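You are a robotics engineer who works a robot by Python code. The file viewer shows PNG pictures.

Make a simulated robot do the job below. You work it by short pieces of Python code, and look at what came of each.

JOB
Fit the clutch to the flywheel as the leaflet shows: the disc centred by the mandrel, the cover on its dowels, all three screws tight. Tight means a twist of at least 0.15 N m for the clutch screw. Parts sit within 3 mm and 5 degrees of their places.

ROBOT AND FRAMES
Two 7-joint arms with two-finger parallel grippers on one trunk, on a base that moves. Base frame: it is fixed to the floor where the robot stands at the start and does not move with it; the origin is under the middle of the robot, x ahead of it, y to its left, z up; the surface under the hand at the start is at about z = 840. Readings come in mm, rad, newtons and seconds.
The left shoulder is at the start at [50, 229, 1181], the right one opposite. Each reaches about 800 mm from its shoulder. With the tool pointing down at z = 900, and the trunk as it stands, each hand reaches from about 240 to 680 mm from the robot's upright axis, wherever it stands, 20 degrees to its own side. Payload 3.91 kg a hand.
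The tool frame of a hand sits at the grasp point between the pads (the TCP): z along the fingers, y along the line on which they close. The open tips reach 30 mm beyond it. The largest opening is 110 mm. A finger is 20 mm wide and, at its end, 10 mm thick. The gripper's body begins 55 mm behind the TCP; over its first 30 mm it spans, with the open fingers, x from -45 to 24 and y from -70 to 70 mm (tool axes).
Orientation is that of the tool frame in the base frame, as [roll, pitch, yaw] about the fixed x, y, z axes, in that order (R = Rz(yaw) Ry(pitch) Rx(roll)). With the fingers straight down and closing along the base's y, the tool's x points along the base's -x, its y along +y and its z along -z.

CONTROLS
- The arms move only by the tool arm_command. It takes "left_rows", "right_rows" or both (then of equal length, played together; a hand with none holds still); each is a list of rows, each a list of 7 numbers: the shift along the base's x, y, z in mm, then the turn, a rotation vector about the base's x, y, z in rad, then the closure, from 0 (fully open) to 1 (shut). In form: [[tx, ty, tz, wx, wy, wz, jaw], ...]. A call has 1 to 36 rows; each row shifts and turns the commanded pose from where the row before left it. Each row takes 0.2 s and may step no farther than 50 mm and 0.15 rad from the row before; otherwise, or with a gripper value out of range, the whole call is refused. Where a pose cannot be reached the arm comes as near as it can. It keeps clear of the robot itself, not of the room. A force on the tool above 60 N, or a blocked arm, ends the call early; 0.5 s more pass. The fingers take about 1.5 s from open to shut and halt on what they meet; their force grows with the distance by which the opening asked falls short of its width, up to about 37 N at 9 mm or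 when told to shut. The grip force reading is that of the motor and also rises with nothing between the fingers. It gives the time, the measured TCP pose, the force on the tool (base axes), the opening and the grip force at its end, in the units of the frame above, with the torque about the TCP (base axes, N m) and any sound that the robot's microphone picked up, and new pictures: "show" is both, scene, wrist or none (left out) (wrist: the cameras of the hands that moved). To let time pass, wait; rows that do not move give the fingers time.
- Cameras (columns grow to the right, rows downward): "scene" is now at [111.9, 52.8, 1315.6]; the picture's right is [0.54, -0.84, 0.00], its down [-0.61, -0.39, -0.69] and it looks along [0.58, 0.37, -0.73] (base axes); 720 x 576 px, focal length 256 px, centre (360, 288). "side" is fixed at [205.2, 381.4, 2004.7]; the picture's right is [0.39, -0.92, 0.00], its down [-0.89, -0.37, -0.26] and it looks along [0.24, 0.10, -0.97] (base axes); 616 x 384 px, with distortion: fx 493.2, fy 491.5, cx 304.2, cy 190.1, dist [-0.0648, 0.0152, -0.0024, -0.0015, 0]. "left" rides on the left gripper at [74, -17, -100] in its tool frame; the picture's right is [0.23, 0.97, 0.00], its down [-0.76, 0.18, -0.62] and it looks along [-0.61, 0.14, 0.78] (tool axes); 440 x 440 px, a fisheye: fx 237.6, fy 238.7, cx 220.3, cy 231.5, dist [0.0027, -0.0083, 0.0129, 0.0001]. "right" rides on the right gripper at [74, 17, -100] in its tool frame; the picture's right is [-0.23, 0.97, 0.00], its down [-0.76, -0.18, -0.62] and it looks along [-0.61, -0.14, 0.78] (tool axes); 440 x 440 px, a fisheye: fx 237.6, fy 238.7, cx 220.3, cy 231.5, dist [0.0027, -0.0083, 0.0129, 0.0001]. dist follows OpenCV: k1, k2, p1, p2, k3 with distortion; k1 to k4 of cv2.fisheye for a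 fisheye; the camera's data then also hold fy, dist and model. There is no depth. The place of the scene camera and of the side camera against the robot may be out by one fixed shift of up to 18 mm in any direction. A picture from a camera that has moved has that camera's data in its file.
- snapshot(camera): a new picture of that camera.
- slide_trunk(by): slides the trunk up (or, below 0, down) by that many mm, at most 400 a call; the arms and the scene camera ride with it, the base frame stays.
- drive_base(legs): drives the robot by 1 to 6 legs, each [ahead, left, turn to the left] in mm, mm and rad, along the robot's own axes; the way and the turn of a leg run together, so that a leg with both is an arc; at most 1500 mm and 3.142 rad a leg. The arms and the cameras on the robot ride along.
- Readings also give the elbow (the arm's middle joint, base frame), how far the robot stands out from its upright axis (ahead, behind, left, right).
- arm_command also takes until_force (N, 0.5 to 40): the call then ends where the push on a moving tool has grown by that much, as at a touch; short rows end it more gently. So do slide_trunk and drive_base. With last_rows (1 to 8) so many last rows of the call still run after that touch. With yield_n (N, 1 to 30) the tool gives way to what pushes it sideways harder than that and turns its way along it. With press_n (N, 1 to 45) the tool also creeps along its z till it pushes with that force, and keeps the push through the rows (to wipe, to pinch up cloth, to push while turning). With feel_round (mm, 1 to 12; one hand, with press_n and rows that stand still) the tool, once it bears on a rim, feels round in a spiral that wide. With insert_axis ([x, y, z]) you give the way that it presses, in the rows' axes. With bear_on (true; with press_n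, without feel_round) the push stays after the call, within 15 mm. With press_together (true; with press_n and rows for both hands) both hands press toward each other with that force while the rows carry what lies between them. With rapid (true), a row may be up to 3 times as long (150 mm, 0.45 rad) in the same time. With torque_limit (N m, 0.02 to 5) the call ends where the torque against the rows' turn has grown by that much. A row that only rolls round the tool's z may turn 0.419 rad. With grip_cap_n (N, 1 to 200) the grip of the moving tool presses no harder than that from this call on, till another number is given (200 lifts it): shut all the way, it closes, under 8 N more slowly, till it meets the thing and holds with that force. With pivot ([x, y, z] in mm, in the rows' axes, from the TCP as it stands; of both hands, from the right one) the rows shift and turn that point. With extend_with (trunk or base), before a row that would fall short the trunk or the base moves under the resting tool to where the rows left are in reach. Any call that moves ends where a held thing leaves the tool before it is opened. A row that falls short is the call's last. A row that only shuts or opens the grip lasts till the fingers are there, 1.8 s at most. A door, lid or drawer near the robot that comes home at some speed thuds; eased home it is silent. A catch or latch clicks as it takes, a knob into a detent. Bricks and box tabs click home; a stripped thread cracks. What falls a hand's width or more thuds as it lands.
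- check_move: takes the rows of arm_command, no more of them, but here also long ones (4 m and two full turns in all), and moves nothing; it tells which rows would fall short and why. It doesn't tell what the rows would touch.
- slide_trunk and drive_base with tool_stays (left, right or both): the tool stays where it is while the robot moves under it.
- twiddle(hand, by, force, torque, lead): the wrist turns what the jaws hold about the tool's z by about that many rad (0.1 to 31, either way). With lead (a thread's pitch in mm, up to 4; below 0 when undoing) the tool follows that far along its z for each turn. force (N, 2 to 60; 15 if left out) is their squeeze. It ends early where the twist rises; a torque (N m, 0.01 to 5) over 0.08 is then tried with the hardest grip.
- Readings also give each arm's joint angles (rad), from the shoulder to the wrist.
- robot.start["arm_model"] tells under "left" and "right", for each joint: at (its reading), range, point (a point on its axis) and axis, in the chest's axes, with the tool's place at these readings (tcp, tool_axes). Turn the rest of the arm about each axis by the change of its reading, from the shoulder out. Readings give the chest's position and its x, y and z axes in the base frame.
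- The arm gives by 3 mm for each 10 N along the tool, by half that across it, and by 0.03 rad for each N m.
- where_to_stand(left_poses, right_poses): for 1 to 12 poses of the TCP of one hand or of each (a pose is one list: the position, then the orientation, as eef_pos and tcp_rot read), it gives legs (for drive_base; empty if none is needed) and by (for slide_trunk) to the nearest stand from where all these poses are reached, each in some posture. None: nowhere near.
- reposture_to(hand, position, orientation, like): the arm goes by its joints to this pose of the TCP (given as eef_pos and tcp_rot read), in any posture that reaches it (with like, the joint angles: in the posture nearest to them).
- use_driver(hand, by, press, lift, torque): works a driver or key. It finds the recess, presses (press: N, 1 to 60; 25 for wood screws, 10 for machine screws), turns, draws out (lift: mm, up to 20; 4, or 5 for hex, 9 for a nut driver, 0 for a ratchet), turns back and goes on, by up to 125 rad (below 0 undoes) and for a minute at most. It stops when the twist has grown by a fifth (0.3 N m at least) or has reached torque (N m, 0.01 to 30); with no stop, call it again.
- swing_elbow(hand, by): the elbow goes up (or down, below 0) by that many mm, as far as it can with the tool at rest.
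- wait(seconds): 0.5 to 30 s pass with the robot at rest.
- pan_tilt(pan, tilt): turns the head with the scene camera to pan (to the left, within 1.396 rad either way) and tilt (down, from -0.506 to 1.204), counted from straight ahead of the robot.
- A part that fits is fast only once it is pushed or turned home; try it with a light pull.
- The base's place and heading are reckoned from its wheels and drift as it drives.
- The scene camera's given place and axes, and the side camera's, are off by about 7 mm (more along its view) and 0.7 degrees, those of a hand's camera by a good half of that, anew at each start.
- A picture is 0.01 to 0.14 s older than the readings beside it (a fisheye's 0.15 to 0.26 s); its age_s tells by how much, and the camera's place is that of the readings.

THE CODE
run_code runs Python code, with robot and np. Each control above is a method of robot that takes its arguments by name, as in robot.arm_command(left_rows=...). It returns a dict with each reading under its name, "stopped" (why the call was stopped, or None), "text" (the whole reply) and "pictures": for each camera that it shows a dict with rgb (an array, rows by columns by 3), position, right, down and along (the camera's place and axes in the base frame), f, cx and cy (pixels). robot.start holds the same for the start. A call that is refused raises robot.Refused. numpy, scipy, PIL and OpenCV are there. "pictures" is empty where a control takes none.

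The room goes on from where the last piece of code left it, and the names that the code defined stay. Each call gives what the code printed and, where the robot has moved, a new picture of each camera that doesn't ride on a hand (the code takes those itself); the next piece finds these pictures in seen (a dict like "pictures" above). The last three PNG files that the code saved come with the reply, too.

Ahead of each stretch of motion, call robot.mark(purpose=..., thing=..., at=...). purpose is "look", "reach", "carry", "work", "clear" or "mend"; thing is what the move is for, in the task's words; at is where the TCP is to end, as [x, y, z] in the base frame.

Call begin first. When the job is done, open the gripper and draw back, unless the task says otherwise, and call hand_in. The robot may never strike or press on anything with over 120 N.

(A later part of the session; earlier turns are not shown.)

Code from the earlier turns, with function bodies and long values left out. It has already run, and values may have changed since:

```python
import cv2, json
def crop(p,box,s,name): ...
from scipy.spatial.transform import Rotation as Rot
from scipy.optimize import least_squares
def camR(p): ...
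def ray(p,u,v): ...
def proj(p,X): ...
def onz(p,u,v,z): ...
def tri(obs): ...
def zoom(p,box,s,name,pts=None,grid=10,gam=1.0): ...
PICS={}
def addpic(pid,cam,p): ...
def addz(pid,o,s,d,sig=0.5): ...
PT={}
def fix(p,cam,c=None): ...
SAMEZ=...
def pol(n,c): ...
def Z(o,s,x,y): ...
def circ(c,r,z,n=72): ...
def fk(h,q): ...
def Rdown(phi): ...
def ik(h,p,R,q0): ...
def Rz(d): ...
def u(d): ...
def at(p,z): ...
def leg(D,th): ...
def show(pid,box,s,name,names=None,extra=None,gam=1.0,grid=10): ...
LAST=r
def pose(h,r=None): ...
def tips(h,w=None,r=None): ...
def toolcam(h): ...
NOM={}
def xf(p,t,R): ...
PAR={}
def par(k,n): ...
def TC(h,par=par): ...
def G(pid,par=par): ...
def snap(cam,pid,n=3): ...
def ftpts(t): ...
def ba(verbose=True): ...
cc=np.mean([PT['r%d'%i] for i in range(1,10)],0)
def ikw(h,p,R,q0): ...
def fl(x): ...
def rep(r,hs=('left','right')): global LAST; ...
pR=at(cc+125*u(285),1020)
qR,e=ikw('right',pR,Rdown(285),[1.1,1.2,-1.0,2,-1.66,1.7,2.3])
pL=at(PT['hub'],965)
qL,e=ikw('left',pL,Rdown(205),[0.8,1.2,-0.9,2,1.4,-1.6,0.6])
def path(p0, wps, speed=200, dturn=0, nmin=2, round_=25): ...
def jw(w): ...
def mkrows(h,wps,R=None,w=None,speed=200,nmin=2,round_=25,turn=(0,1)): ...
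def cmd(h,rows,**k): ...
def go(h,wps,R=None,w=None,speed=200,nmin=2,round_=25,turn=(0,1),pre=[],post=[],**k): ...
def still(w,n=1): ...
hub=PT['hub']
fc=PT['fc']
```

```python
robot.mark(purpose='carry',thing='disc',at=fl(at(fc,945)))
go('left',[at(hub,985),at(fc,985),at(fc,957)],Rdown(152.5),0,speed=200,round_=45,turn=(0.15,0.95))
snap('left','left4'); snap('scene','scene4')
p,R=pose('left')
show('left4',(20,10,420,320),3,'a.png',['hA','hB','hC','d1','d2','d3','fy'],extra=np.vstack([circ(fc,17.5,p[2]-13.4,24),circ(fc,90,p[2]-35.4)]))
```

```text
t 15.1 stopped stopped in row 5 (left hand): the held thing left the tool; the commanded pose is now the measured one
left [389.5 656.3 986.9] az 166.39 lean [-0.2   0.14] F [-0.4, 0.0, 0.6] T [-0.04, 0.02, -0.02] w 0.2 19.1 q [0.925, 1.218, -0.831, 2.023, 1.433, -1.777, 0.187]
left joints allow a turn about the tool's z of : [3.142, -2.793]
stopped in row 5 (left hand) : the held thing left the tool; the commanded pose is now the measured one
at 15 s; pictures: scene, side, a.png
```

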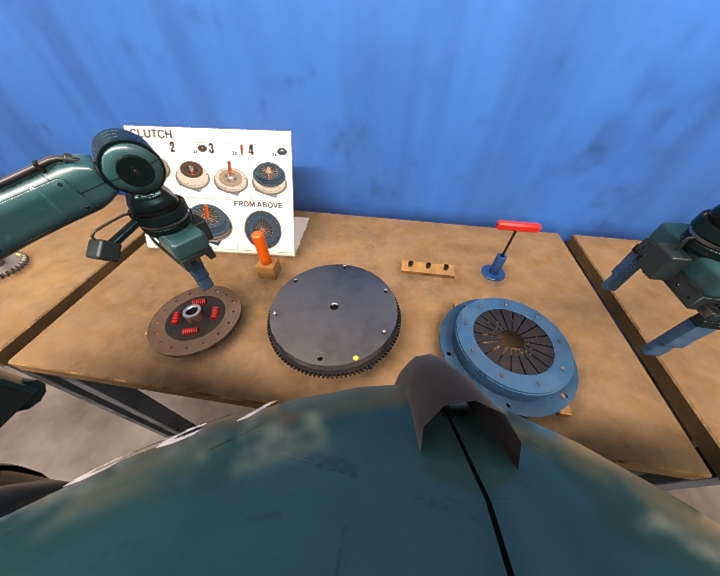

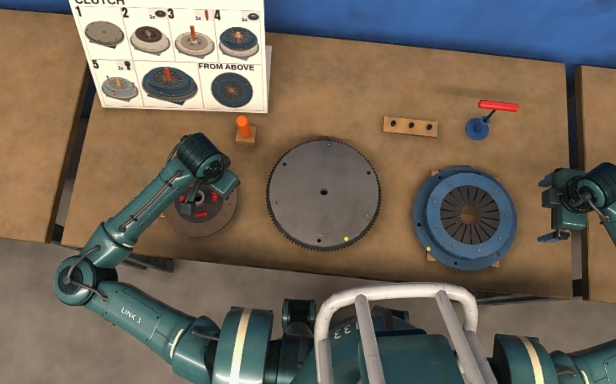

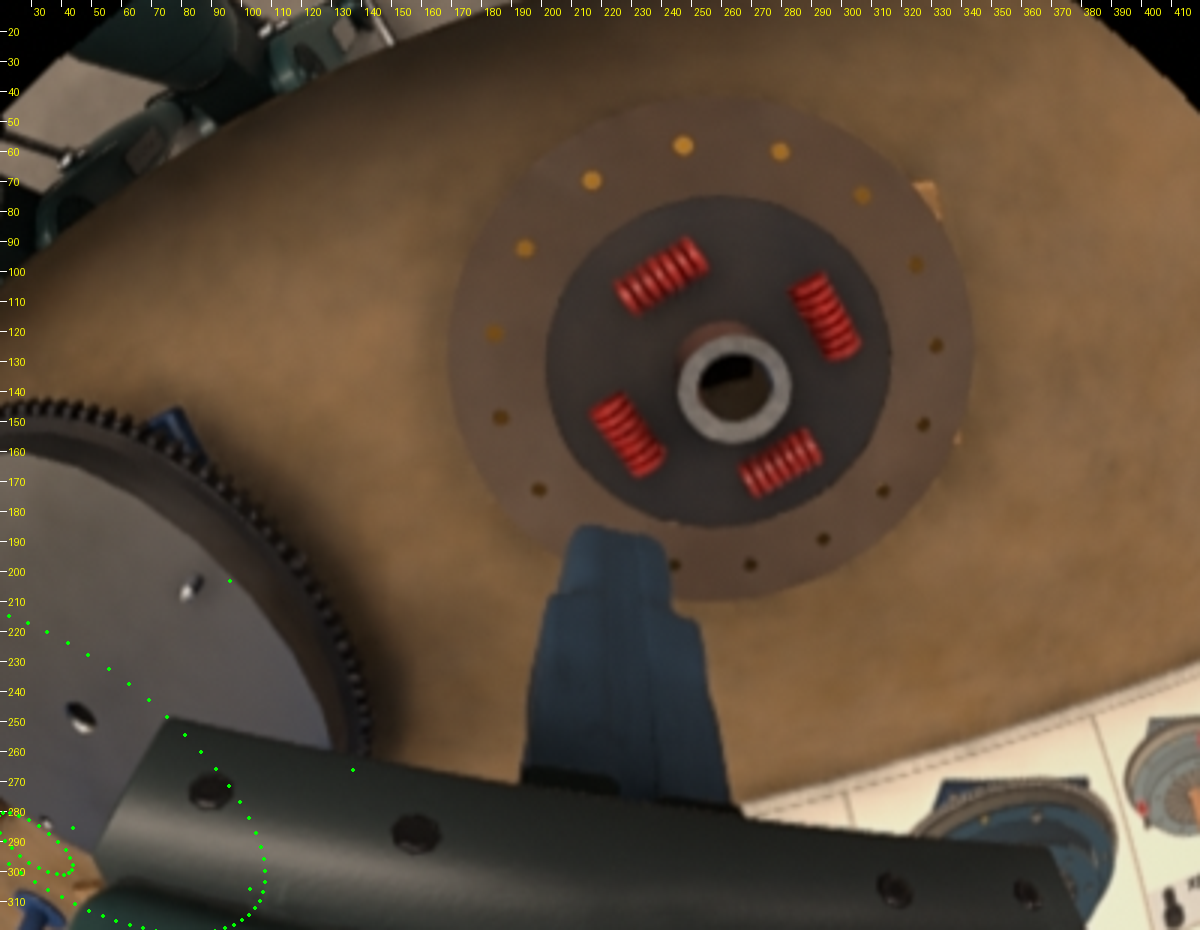

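```python
print(LAST['text'])
print(PICS['left4'][1]['position'], xf(NOM['left'],*pose('left'))['position'])
rep(robot.wait(seconds=0.5))
snap('left','left4'); snap('scene','scene4')
show('left4',(20,10,420,320),3,'a.png',['hA','hB','hC','d1','d2','d3','fy','fc'],extra=np.vstack([circ(hub,17.5,881,24),circ(hub,90,859)]))
show('scene4',(135,270,255,370),10,'b.png',extra=np.vstack([circ(hub,17.5,881,24),circ(hub,90,859)]))
```

```text
time: 15.1
left_eef_pos: [389.5, 656.3, 986.9]
left_tcp_rot: [3.14, -0.004, 2.904]
left_force: [-0.4, 0.0, 0.6]
left_wrist_torque: [-0.04, 0.02, -0.02]
left_width: 0.2
left_gripper_force: 19.1
left_joint angles: [0.925, 1.218, -0.831, 2.023, 1.433, -1.777, 0.187]
left_elbow: [115.4, 756.4, 1119.3]
right_eef_pos: [596.5, -6.1, 1020.1]
right_tcp_rot: [-3.14, -0.001, -1.311]
right_force: [0.2, -0.1, 1.0]
right_wrist_torque: [0.01, -0.02, 0.03]
right_width: 110.0
right_gripper_force: 0.0
right_joint angles: [1.131, 1.253, -0.96, 1.963, -1.627, 1.798, 2.262]
right_elbow: [412.2, -231.7, 1144.3]
left joints allow a turn about the tool's z of: [3.142, -2.793]
trunk travel left (down, up): [-401.0, 102.0]
robot x, y, heading: [113.4, 222.5, 0.291]
stands out: [470.0, 295.0, 585.0, 587.0]
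chest position: [111.2, 220.6, 1181.4]
chest axes: [[0.9586, 0.2847, -0.0002], [-0.2847, 0.9586, 0.0004], [0.0003, -0.0003, 1.0]]
head pan, tilt: [0.152, 0.812]
stopped in row 5 (left hand): the held thing left the tool; the commanded pose is now the measured one
[ 315.2  655.4 1088.9] [ 313.86  656.65 1088.17]
t 15.6 stopped None
left [388.7 657.6 986.8] az 166.56 lean [-0.22  0.09] F [0.3, 0.3, 0.0] T [-0.02, -0.02, 0.0] w 0.2 18.5 q [0.925, 1.222, -0.831, 2.023, 1.435, -1.775, 0.185]
right [ 596.1   -5.8 1020.4] az 284.89 lean [ 0.1  -0.03] F [0.7, -0.2, 0.3] T [0.01, 0.0, 0.01] w 110.0 0.0 q [1.131, 1.253, -0.96, 1.963, -1.627, 1.798, 2.262]
left_mean force : [0.0, 0.03, -0.14]
right_mean force : [-0.28, -0.51, -0.05]
at 16 s; pictures: scene, side, a.png, b.png
```

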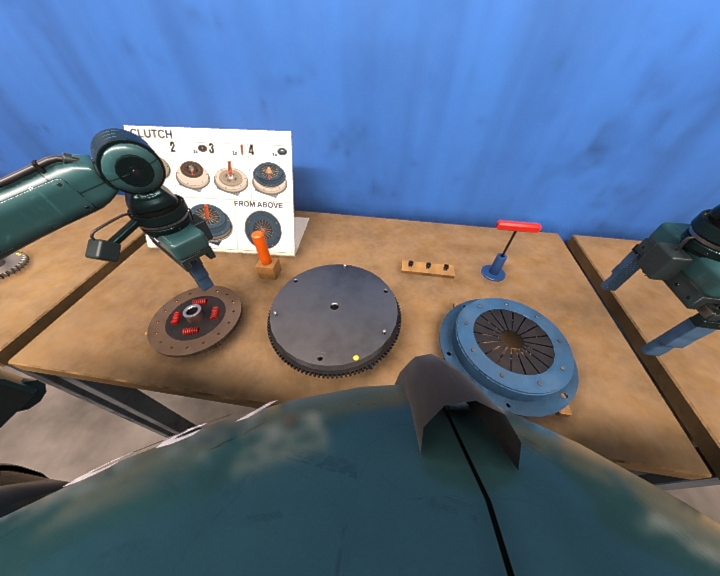

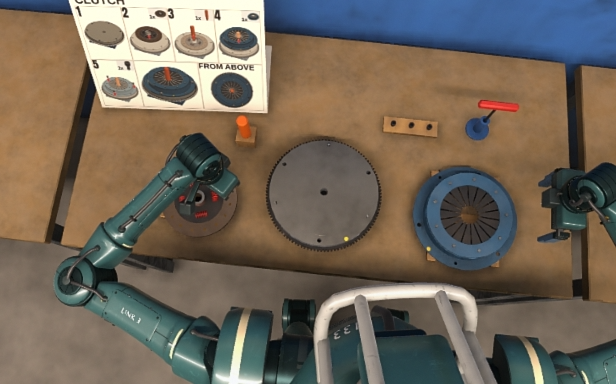

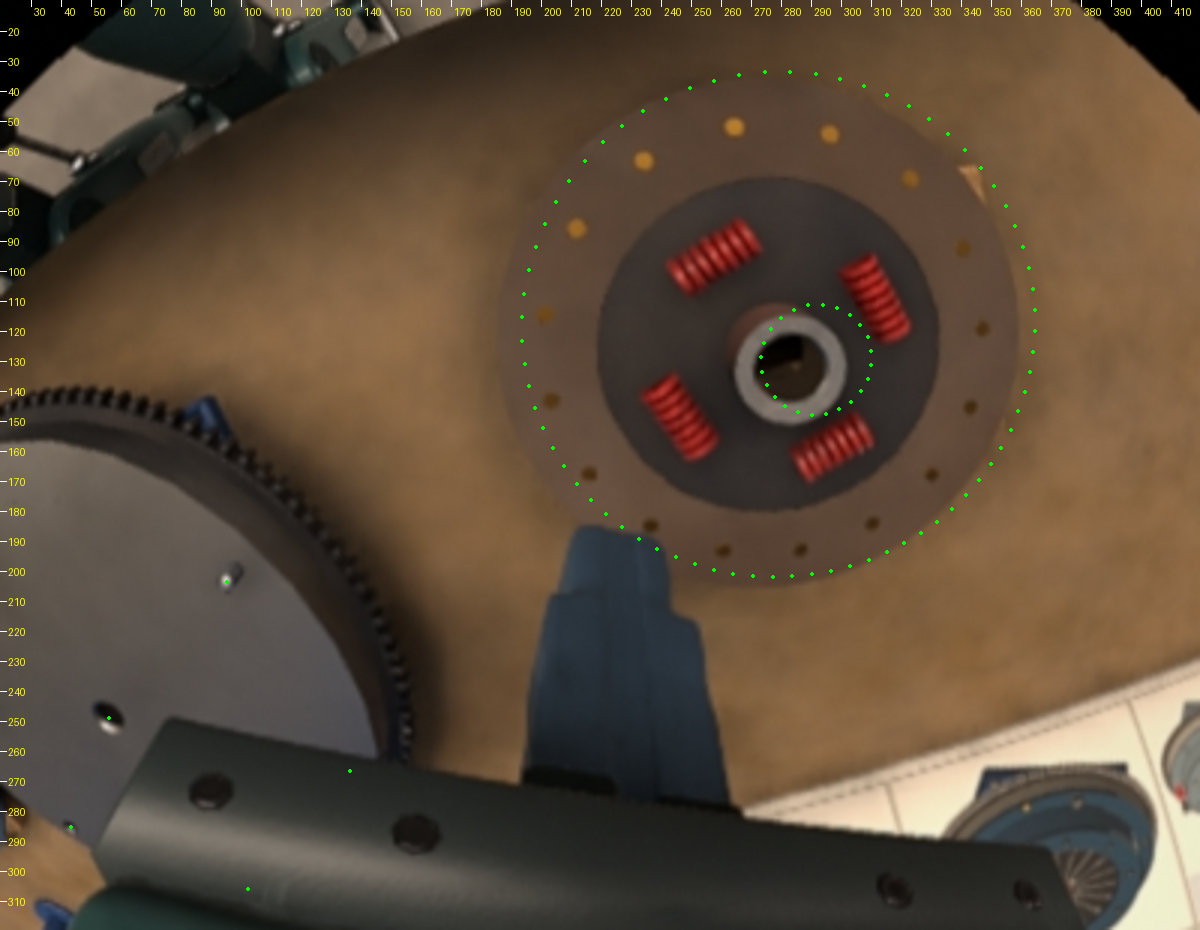

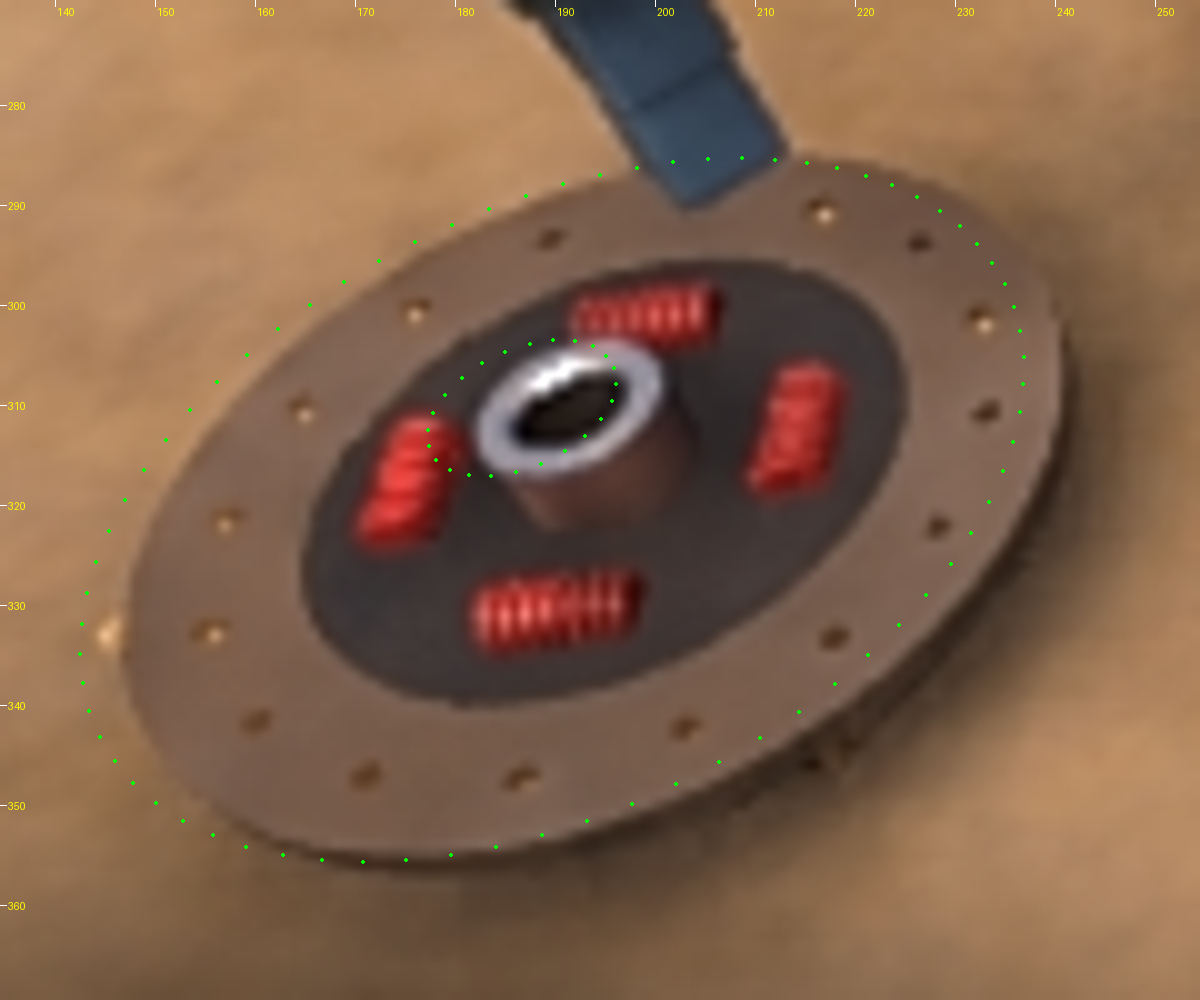

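```python
hub,e=tri([(G('left4'),*Z((20,10),3,790,368)),(G('scene1'),*Z((135,270),10,568,407))]); print(hub,e,onz(G('left4'),*Z((20,10),3,790,368),881))
hub=onz(G('left4'),*Z((20,10),3,790,368),881)
for a in [(714,256),(875,298),(832,447),(680,417)]:
    d=onz(G('left4'),*Z((20,10),3,*a),865)-hub; print(np.hypot(*d[:2]),np.degrees(np.arctan2(d[1],d[0])))
robot.mark(purpose='mend',thing='disc',at=fl(at(hub,892)))
go('left',[at(hub,935),at(hub,900)],Rdown(170),46,speed=120)
go('left',[at(hub,890)],None,46,speed=20,until_force=3)
```

```text
[362.79 712.31 881.45] [array([-0.1,  0.4]), array([-0.1,  0.1])] [362.52 712.46 881.  ]
38.277420302052 -144.751619202307
37.7788855261399 125.69212974535505
38.055461883345515 35.47371003953702
38.093340509840715 -54.332636720666216
t 17.6 stopped None
left [364.1 711.1 900.4] az 169.77 lean [-0.04  0.1 ] F [0.5, 0.8, -0.3] T [-0.01, -0.04, -0.02] w 46.3 0.1 q [0.703, 1.354, -0.895, 1.922, 1.351, -1.463, 0.052]
left joints allow a turn about the tool's z of : [2.967, -2.967]
t 19.0 stopped stopped in row 4 (left hand): the force on the tool changed by as much as was asked; the commanded pose now lies on the row's line, as far along as the tool got
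left [363.3 712.6 893.2] az 169.77 lean [-0.04  0.1 ] F [-0.4, 0.1, 0.4] T [0.0, -0.02, -0.02] w 46.3 0.0 q [0.691, 1.353, -0.902, 1.915, 1.342, -1.445, 0.049]
left joints allow a turn about the tool's z of : [2.967, -2.967]
stopped in row 4 (left hand) : the force on the tool changed by as much as was asked; the commanded pose now lies on the row's line, as far along as the tool got
at 19 s; pictures: scene, side
```

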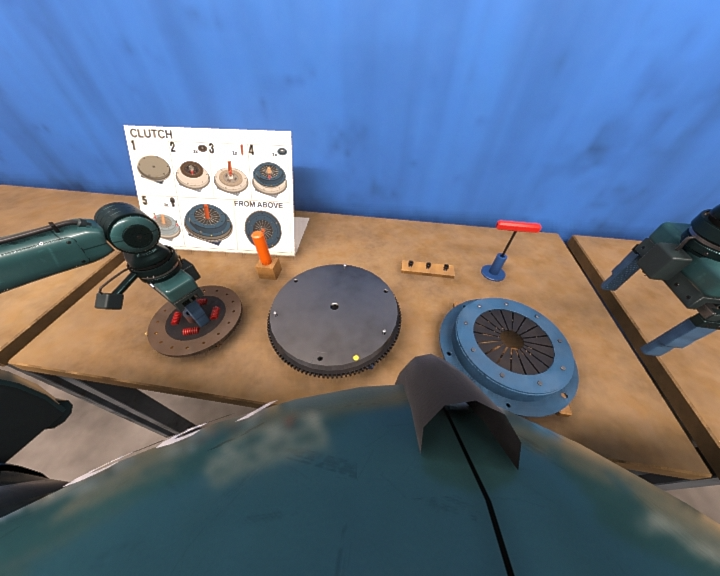

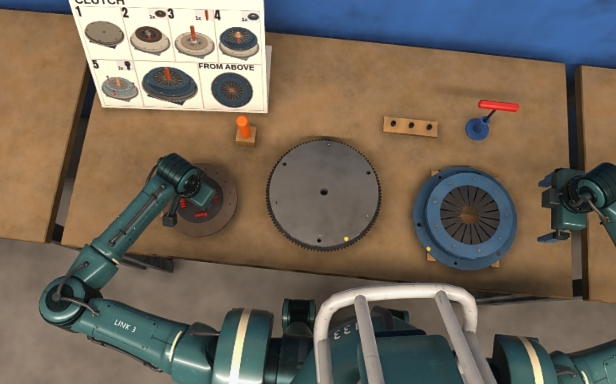

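```python
cmd('left',still(0,3),grip_cap_n=200)
snap('left','left5')
cmd('left',[[0,0,1.6,0,0,0,1]]*5+still(0,3))
snap('left','left6')
show('left5',(140,120,310,280),6,'a.png',extra=np.vstack([circ(hub,17.5,881,24),circ(hub,17.5,861,24)]),gam=0.7)
show('left6',(140,120,310,280),6,'b.png',extra=np.vstack([circ(hub,17.5,881,24)]),gam=0.7)
```

```text
t 19.9 stopped None
left [363.4 712.9 893.3] az 169.77 lean [-0.04  0.1 ] F [1.7, -0.3, -0.2] T [0.01, -0.02, 0.03] w 32.5 37.3 q [0.691, 1.353, -0.901, 1.913, 1.344, -1.445, 0.049]
left_mean force : [0.93, -0.33, 0.31]
right_mean force : [0.11, -0.14, 0.09]
left joints allow a turn about the tool's z of : [2.967, -2.967]
t 21.6 stopped None
left [363.6 712.  901. ] az 169.77 lean [-0.04  0.1 ] F [-0.6, 0.8, -7.2] T [0.0, -0.02, 0.0] w 32.5 38.2 q [0.703, 1.358, -0.89, 1.922, 1.356, -1.464, 0.049]
left_mean force : [-0.08, 0.11, -7.0]
right_mean force : [0.14, 0.33, -0.35]
left joints allow a turn about the tool's z of : [2.967, -2.967]
at 22 s; pictures: scene, side, a.png, b.png
```

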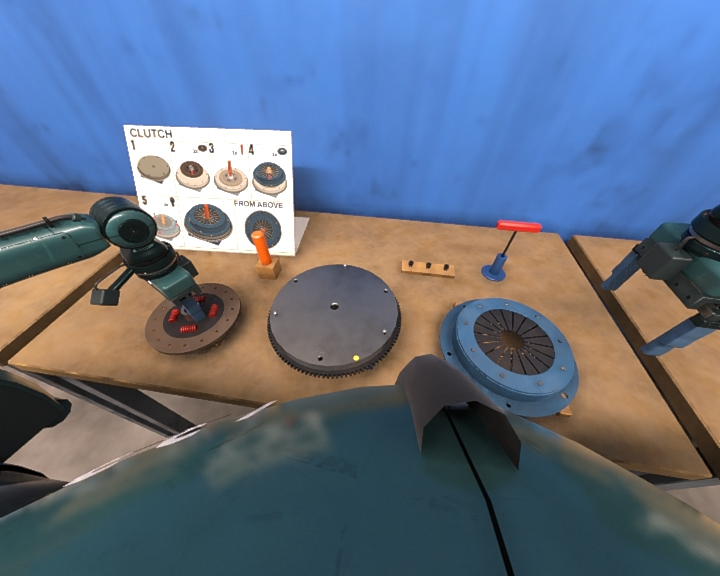

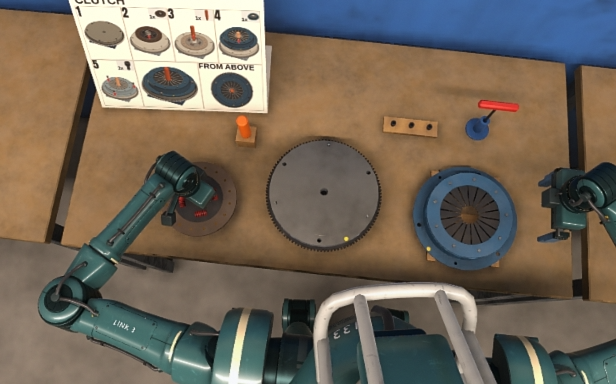

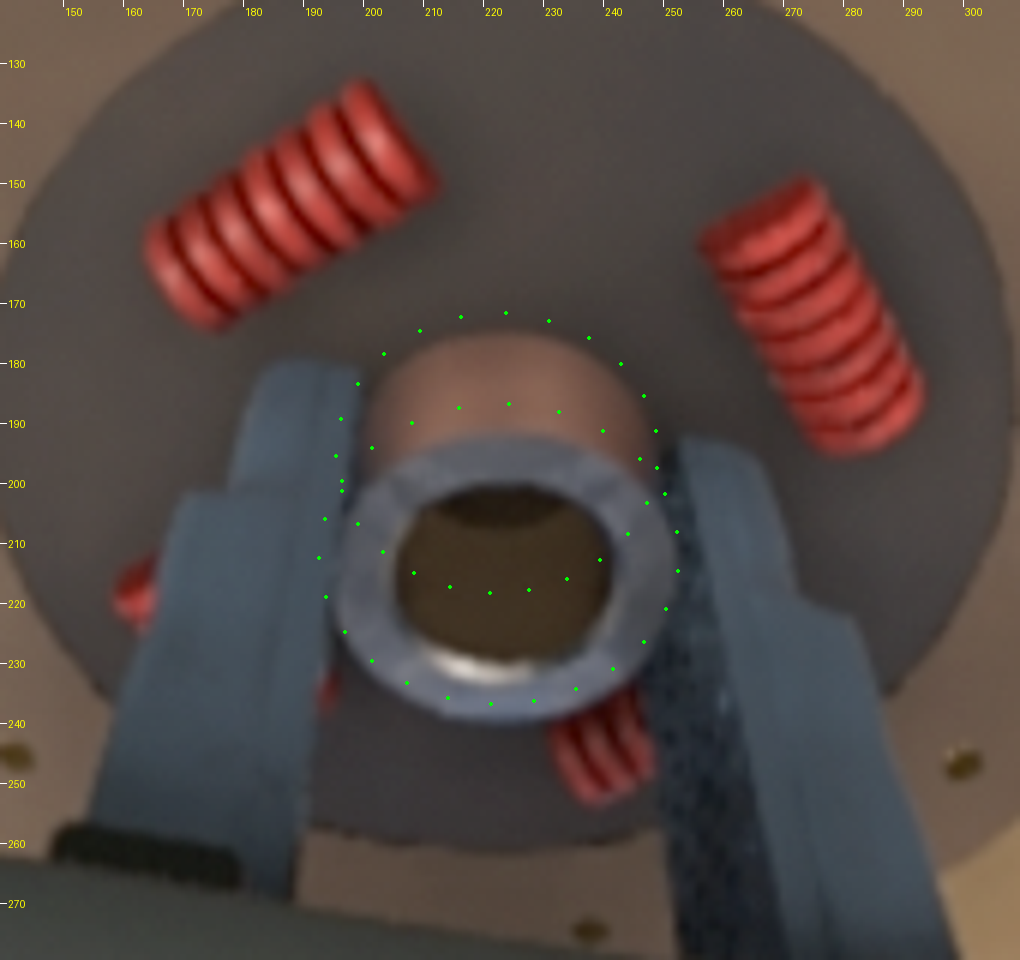

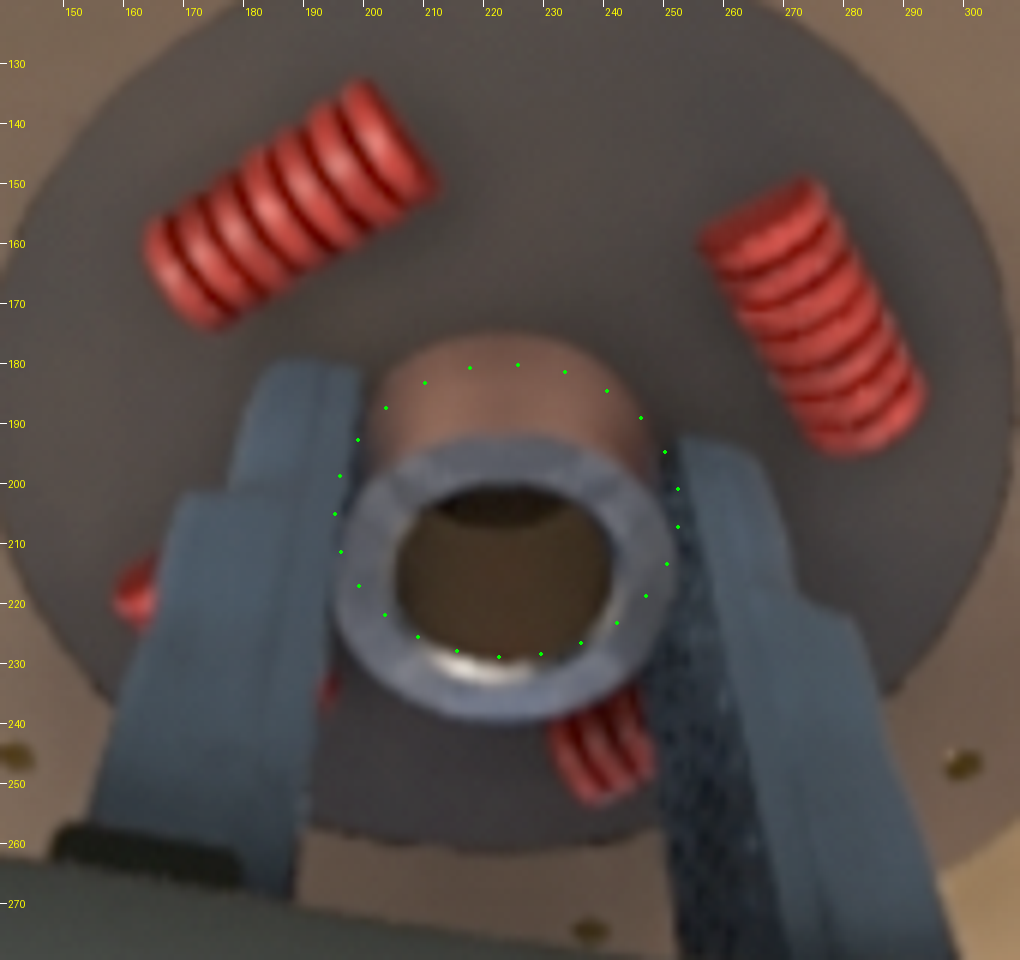

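```python
def shift(a,b,box):
    A=[cv2.cvtColor(PICS[k][1]['rgb'],cv2.COLOR_RGB2GRAY)[box[1]:box[3],box[0]:box[2]].astype(np.float32) for k in(a,b)]
    return np.array(cv2.phaseCorrelate(A[0],A[1],cv2.createHanningWindow(A[0].shape[::-1],cv2.CV_32F))[0])
robot.mark(purpose='carry',thing='disc',at=fl(at(fc,944)))
p,R=pose('left'); d=(fc-p)[:2]; d=np.r_[d/np.linalg.norm(d),0]
go('left',[at(p,950),at(p+12*d,968)],None,0,speed=50)
snap('left','left7'); s=shift('left6','left7',(160,128,220,178)); print(s)
if LAST['stopped'] is None and np.linalg.norm(s)<0.7:
    go('left',[at(fc,968),at(fc,956)],Rdown(151),0,speed=80,round_=12,post=still(0,2))
    snap('left','left7'); print(shift('left6','left7',(160,128,220,178)))
p,R=pose('left')
show('left7',(20,0,420,320),3,'a.png',['hA','hB','hC','d1','d2','d3','fy'],extra=np.vstack([circ(fc,17,p[2]-10,24),circ(fc,90,p[2]-32)]))
```

```text
t 23.7 stopped None
left [368.5 702.3 968.2] az 169.77 lean [-0.04  0.1 ] F [0.2, -0.1, -7.1] T [-0.02, 0.03, 0.01] w 32.5 37.3 q [0.819, 1.358, -0.805, 1.977, 1.445, -1.653, 0.091]
left joints allow a turn about the tool's z of : [2.967, -2.793]
[-0.24 -0.02]
t 28.4 stopped None
left [482.5 443.6 954.9] az 151.38 lean [ 0.11 -0.16] F [0.2, -0.3, -7.2] T [0.02, 0.04, 0.03] w 32.5 37.3 q [1.236, 0.583, -1.285, 1.895, 1.332, -1.745, 0.464]
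left_mean force : [0.15, -0.01, -7.42]
right_mean force : [-0.44, 0.35, 0.29]
left joints allow a turn about the tool's z of : [3.491, -2.618]
[0.12 0.38]
at 28 s; pictures: scene, side, a.png
```

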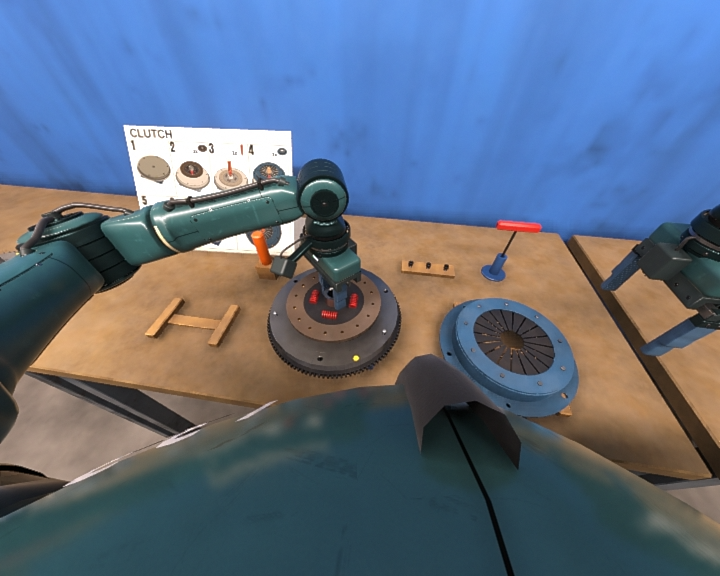

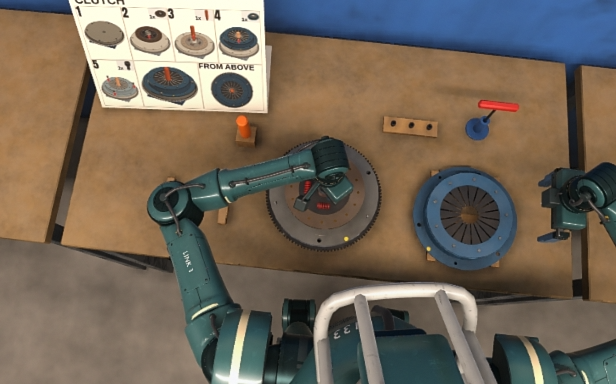

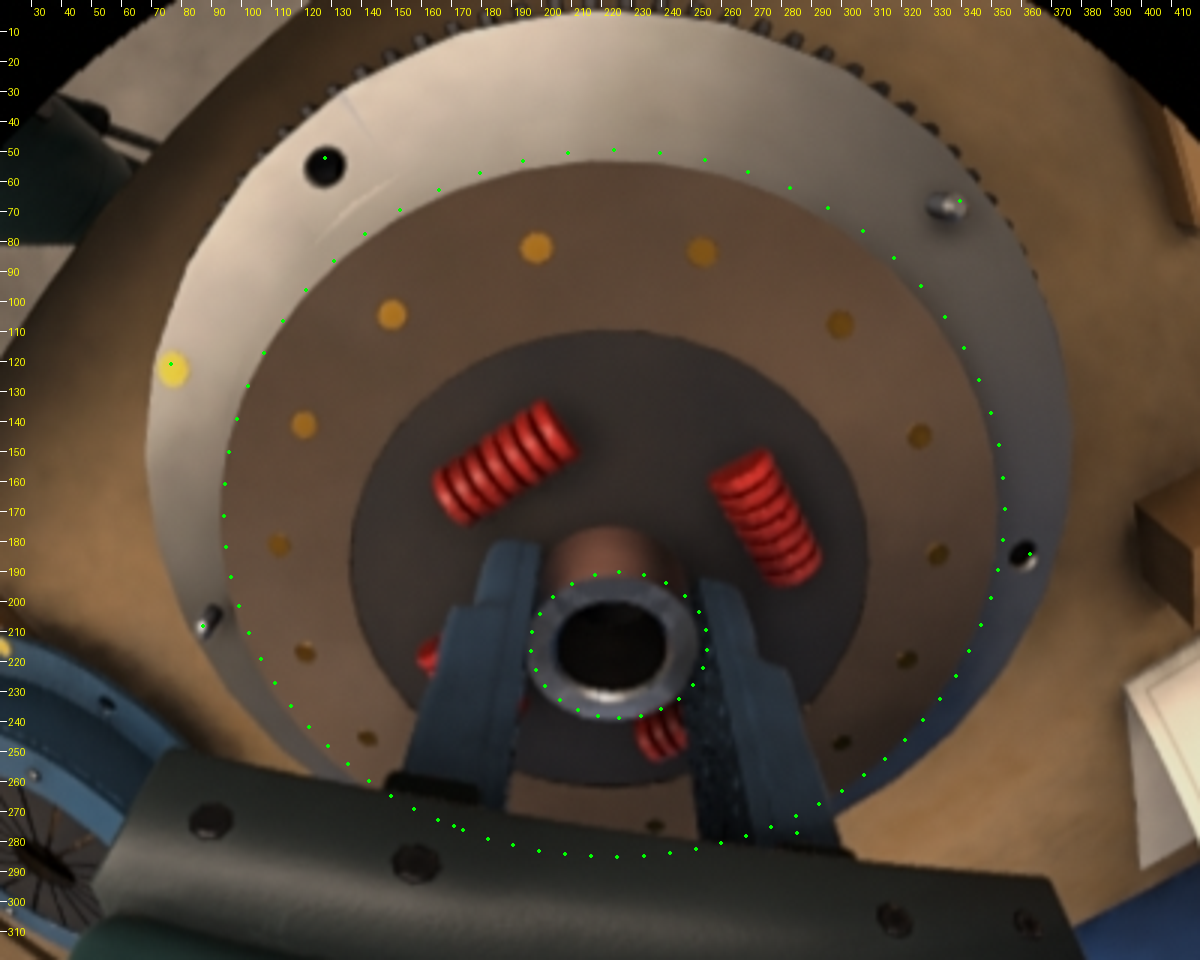

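```python
addz('left7',(20,0),3,dict(hA=(325,166),fy=(173,369),hC=(1023,556),d1=(204,626),d3=(953,205),ca=(107,706),r4=(34,776)))
addz('left4',(20,10),3,dict(fc=(108,717),d3=(227,580),hB=(70,828)))
ba(['fc','hA','hC','d1','d3','man','hub'])
def fitcirc(cam,uv,z=None,r=None,c0=None):
    def f(x):
        zz=z if z is not None else x[2]; rr=r if r is not None else x[2]
        return [np.linalg.norm(onz(cam,a,b,zz)[:2]-x[:2])-rr for a,b in uv]
    s=least_squares(f,c0); return s.x,np.std(s.fun)
rv2=[(657,230),(796,264),(902,348),(958,461),(961,578),(919,681),(844,760),(746,807),(638,822),(532,803),(436,750),(365,669),(330,562),(340,445),(404,335),(516,255)]
print(fitcirc(G('left2'),[Z((60,20),4,*a) for a in rv2],z=860.3,c0=[360,720,74]))
rv7=[(536,248),(702,251),(840,324),(919,436),(937,554),(906,659),(841,743),(655,826),(367,738),(305,652),(279,544),(304,424),(392,314)]
for z in (920,922,924): print(z,fitcirc(G('left7'),[Z((20,0),3,*a) for a in rv7],z=z,c0=[480,445,74]))
print(PAR['n_left7'])
```

```text
c_scene [-2.59 18.72  1.27] [-1.1   0.64 -0.09]
c_side [ 3.45  4.44 13.1 ] [-0.39  0.02 -0.15]
c_left [-1.75 -1.05 -2.8 ] [ 0.23 -0.05  0.3 ]
c_right [-3.2   0.82  7.97] [-0.38  0.29 -0.02]
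s_0 [0.11 3.07] -0.35895827853422707
ft [  9.33  29.89  22.69 -62.88  24.81  45.21] rms 0.4387087077388535
d1 [465.98 333.25 909.99] [0.5  0.52 0.8 ] [0.4, 0.2, 0.2, 0.4, 0.1, 0.3]
d3 [415.58 535.19 909.99] [0.44 0.43 0.79] [0.3, 0.1, 0.1, 0.2, 0.2, 0.1, 0.3]
fc [482.45 444.51 902.63] [0.53 0.5  0.79] [0.2, 0.5, 0.1, 0.4, 0.3, 0.2, 0.0, 0.3]
hA [374.61 412.66 902.56] [0.46 0.46 0.79] [0.2, 0.2, 0.1, 0.2, 0.3, 0.2, 0.3]
hC [508.95 553.67 902.57] [0.59 0.56 0.8 ] [0.6, 0.3, 0.5, 0.1, 0.3, 0.5]
hub [359.6  720.8  880.14] [0.68 0.65 1.47] [0.2, 0.3, 0.3, 0.2, 0.1, 0.1]
man [551.4  673.5  958.25] [1.2  1.4  1.63] [0.2, 0.1, 0.2, 0.1, 0.0]
(array([360.1 , 721.04,  75.4 ]), np.float64(0.1411217779248243))
920 (array([484.91, 442.73,  77.11]), np.float64(0.18310528976732982))
922 (array([483.76, 443.04,  75.99]), np.float64(0.18044842269185124))
924 (array([482.61, 443.34,  74.87]), np.float64(0.1777915556163502))
[ 0.17 -0.08 -0.83  0.    0.    0.  ]
at 28 s; pictures: none, as the robot has not moved
```

```python
cmd('left',[[-0.15,0.6,-3,0,0,0,1]]*2+[[0,0,-1.5,0,0,0,1]]*8,until_force=7)
```

```text
t 31.1 stopped stopped in row 10 (left hand): the force on the tool changed by as much as was asked; the commanded pose now lies on the row's line, as far along as the tool got
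left [481.1 445.4 942.4] az 151.38 lean [ 0.11 -0.16] F [-1.4, 0.0, -5.6] T [0.11, -0.18, 0.05] w 32.5 36.7 q [1.21, 0.588, -1.297, 1.892, 1.304, -1.724, 0.454]
left joints allow a turn about the tool's z of : [3.491, -2.618]
stopped in row 10 (left hand) : the force on the tool changed by as much as was asked; the commanded pose now lies on the row's line, as far along as the tool got
at 31 s; pictures: scene, side
```

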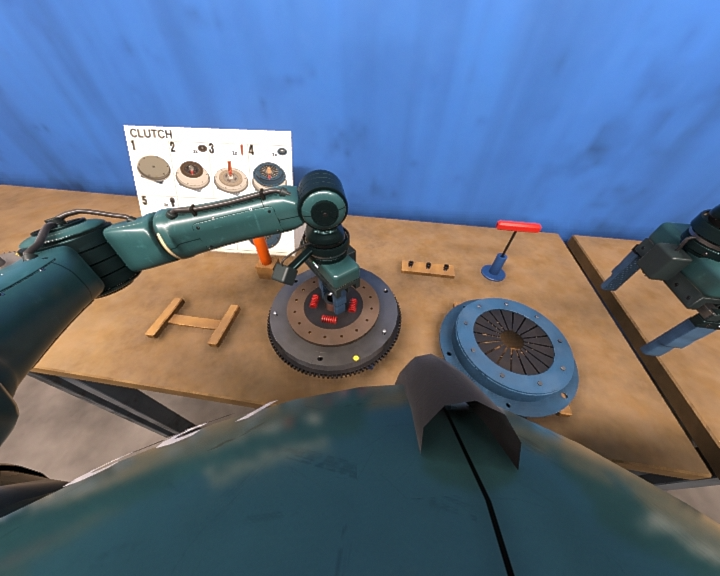

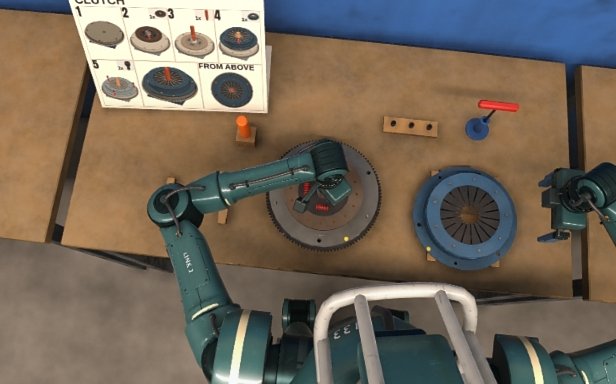

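```python
import time
time.sleep(0.4)
snap('left','left8')
show('left8',(20,0,420,320),3,'a.png',['hA','hB','hC','d1','d2','d3','fy'],extra=np.vstack([circ(fc,75,911),circ(fc,90,911)]))
```

```text
at 31 s; pictures: a.png
```

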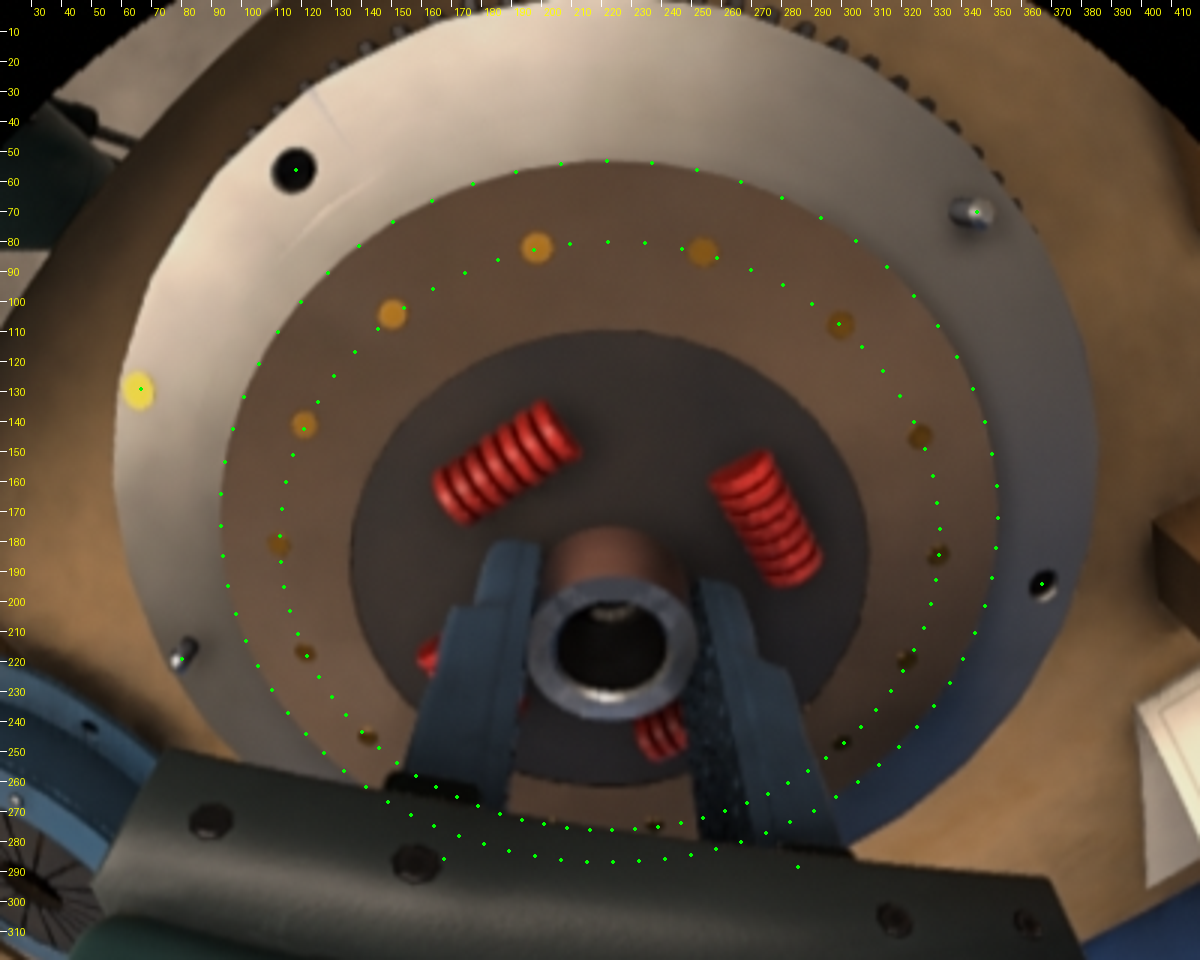

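```python
addz('left8',(20,0),3,dict(hA=(294,170),fy=(138,390),hC=(1043,585),d1=(179,661),d3=(978,212),ca=(89,728)))
man=PT['man']; fc=PT['fc']
print(onz(G('side0'),267,112,840)@u(17), tri([(G('side0'),264,0),(G('scene1'),291,131)]))
robot.mark(purpose='clear',thing='disc',at=fl(at(fc,1000)))
cmd('left',[[0,0,-0.5,0,0,0,1]]+still(45))
robot.mark(purpose='reach',thing='mandrel',at=fl(at(man,948)))
p,R=pose('left')
go('left',[at(p,1025),at(man,1025),at(man,1003)],Rdown(190),45,speed=220,round_=40,turn=(0.12,0.95),post=still(45,2))
snap('left','left9')
show('left9',(0,0,440,320),3,'a.png',['hA','hB','hC','d1','d2','d3','fy'],extra=np.vstack([circ(man,12,958.3,20),circ(man,12,880,20),circ(fc,90,911),circ(fc,17,932,24)]))
```

```text
799.6408865562246 (array([ 767.4 ,  700.63, 1102.76]), [array([ 0., -0.]), array([-0.,  0.])])
t 31.7 stopped None
left [481.5 445.5 942.8] az 151.38 lean [ 0.17 -0.05] F [-0.2, -0.7, -0.2] T [0.01, 0.01, 0.01] w 44.7 0.0 q [1.21, 0.588, -1.297, 1.89, 1.304, -1.723, 0.452]
left joints allow a turn about the tool's z of : [3.491, -2.618]
t 34.4 stopped None
left [ 551.2  673.3 1001.4] az 189.72 lean [ 0.06 -0.02] F [0.3, 0.2, -0.2] T [-0.03, 0.04, -0.02] w 44.7 0.1 q [1.426, 0.792, -1.293, 1.323, 1.431, -1.712, 0.387]
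left_mean force : [-0.26, -0.26, -0.16]
right_mean force : [0.2, -0.3, 0.11]
left joints allow a turn about the tool's z of : [3.316, -2.618]
at 34 s; pictures: scene, side, a.png
```

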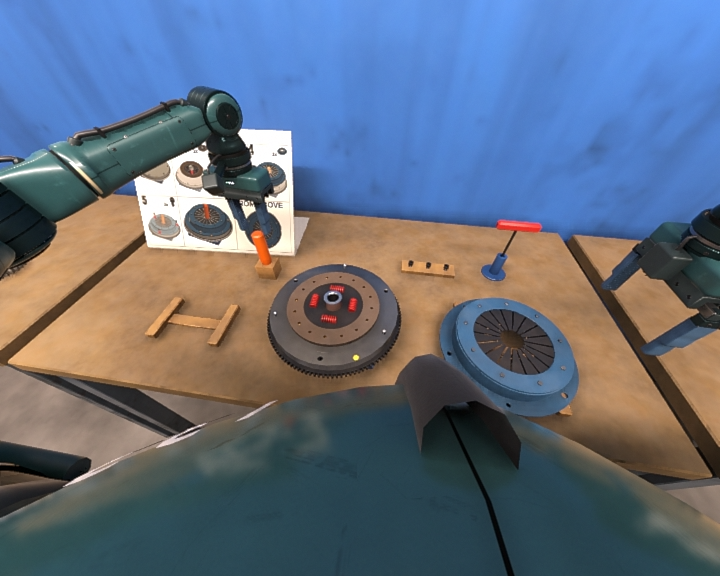

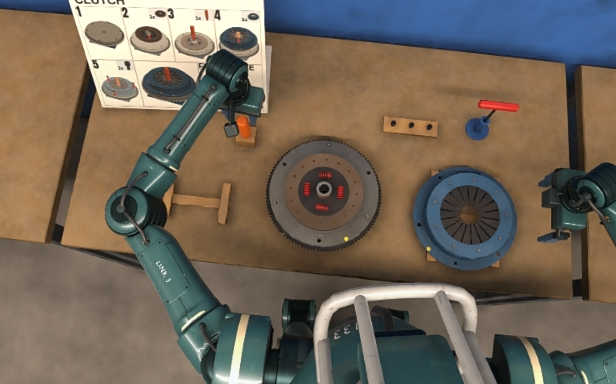

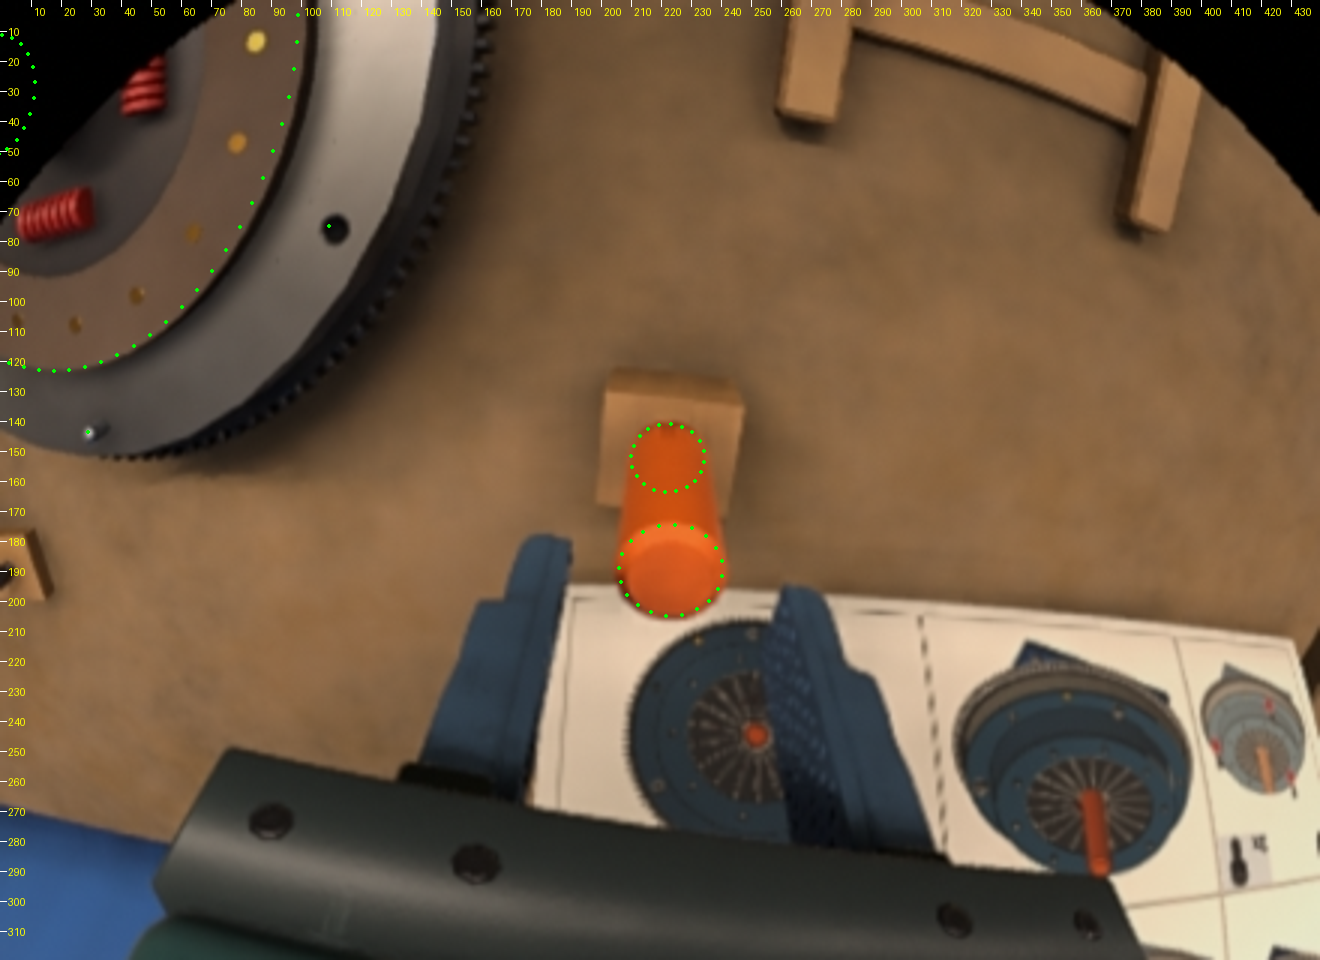

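```python
go('left',[at(man,946)],None,lambda f:45-10*f,speed=100)
cmd('left',still(0,2))
robot.mark(purpose='carry',thing='mandrel',at=fl(at(fc,990)))
p,R=pose('left'); MANG=(p,R)
go('left',[at(p,1000)],None,0,speed=60)
if LAST['stopped'] is None and LAST['left_force'][2]>-4:
    go('left',[at(p,1068),at(fc,1068),at(fc,1052)],None,0,speed=140,round_=40,post=still(0,2))
snap('left','left10'); snap('scene','scene10')
p,R=pose('left')
M=np.vstack([circ(p,12,p[2]+12,20),circ(p,12,p[2]-66,20),circ(p,7.5,p[2]-106,20),circ(fc,17,932,24)])
show('left10',(60,40,380,320),4,'a.png',['hA','hB','hC','d1','d2','d3','fy'],extra=M)
show('scene10',(290,200,380,330),8,'b.png',extra=M)
```

```text
t 35.5 stopped None
left [551.2 673.4 947.6] az 189.72 lean [-0.05 -0.04] F [0.0, -0.6, 0.5] T [0.01, 0.01, 0.0] w 36.0 0.0 q [1.34, 0.787, -1.339, 1.306, 1.4, -1.593, 0.379]
left joints allow a turn about the tool's z of : [3.316, -2.618]
t 36.5 stopped None
left [551.2 673.6 947.7] az 189.72 lean [ 0.06 -0.02] F [0.4, 0.0, 1.0] T [0.04, -0.04, 0.02] w 25.1 37.4 q [1.34, 0.787, -1.339, 1.306, 1.398, -1.593, 0.379]
left_mean force : [0.44, 0.21, 0.01]
right_mean force : [-0.04, -0.02, -0.01]
left joints allow a turn about the tool's z of : [3.316, -2.618]
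t 38.3 stopped None
left [ 552.   674.2 1000.3] az 189.72 lean [ 0.06 -0.02] F [-0.8, 0.5, -0.2] T [-0.02, 0.01, -0.01] w 25.1 37.0 q [1.421, 0.789, -1.297, 1.318, 1.428, -1.703, 0.386]
left joints allow a turn about the tool's z of : [3.316, -2.618]
t 41.4 stopped None
left [ 481.6  443.1 1050.1] az 189.72 lean [-0.05 -0.04] F [-0.5, 0.2, -0.7] T [-0.05, 0.0, 0.01] w 25.1 36.7 q [1.597, 0.597, -1.412, 1.881, 1.648, -1.728, 1.173]
left_mean force : [-0.07, 0.24, -1.09]
right_mean force : [0.17, 0.38, -0.04]
left joints allow a turn about the tool's z of : [4.189, -1.745]
at 41 s; pictures: scene, side, a.png, b.png
```

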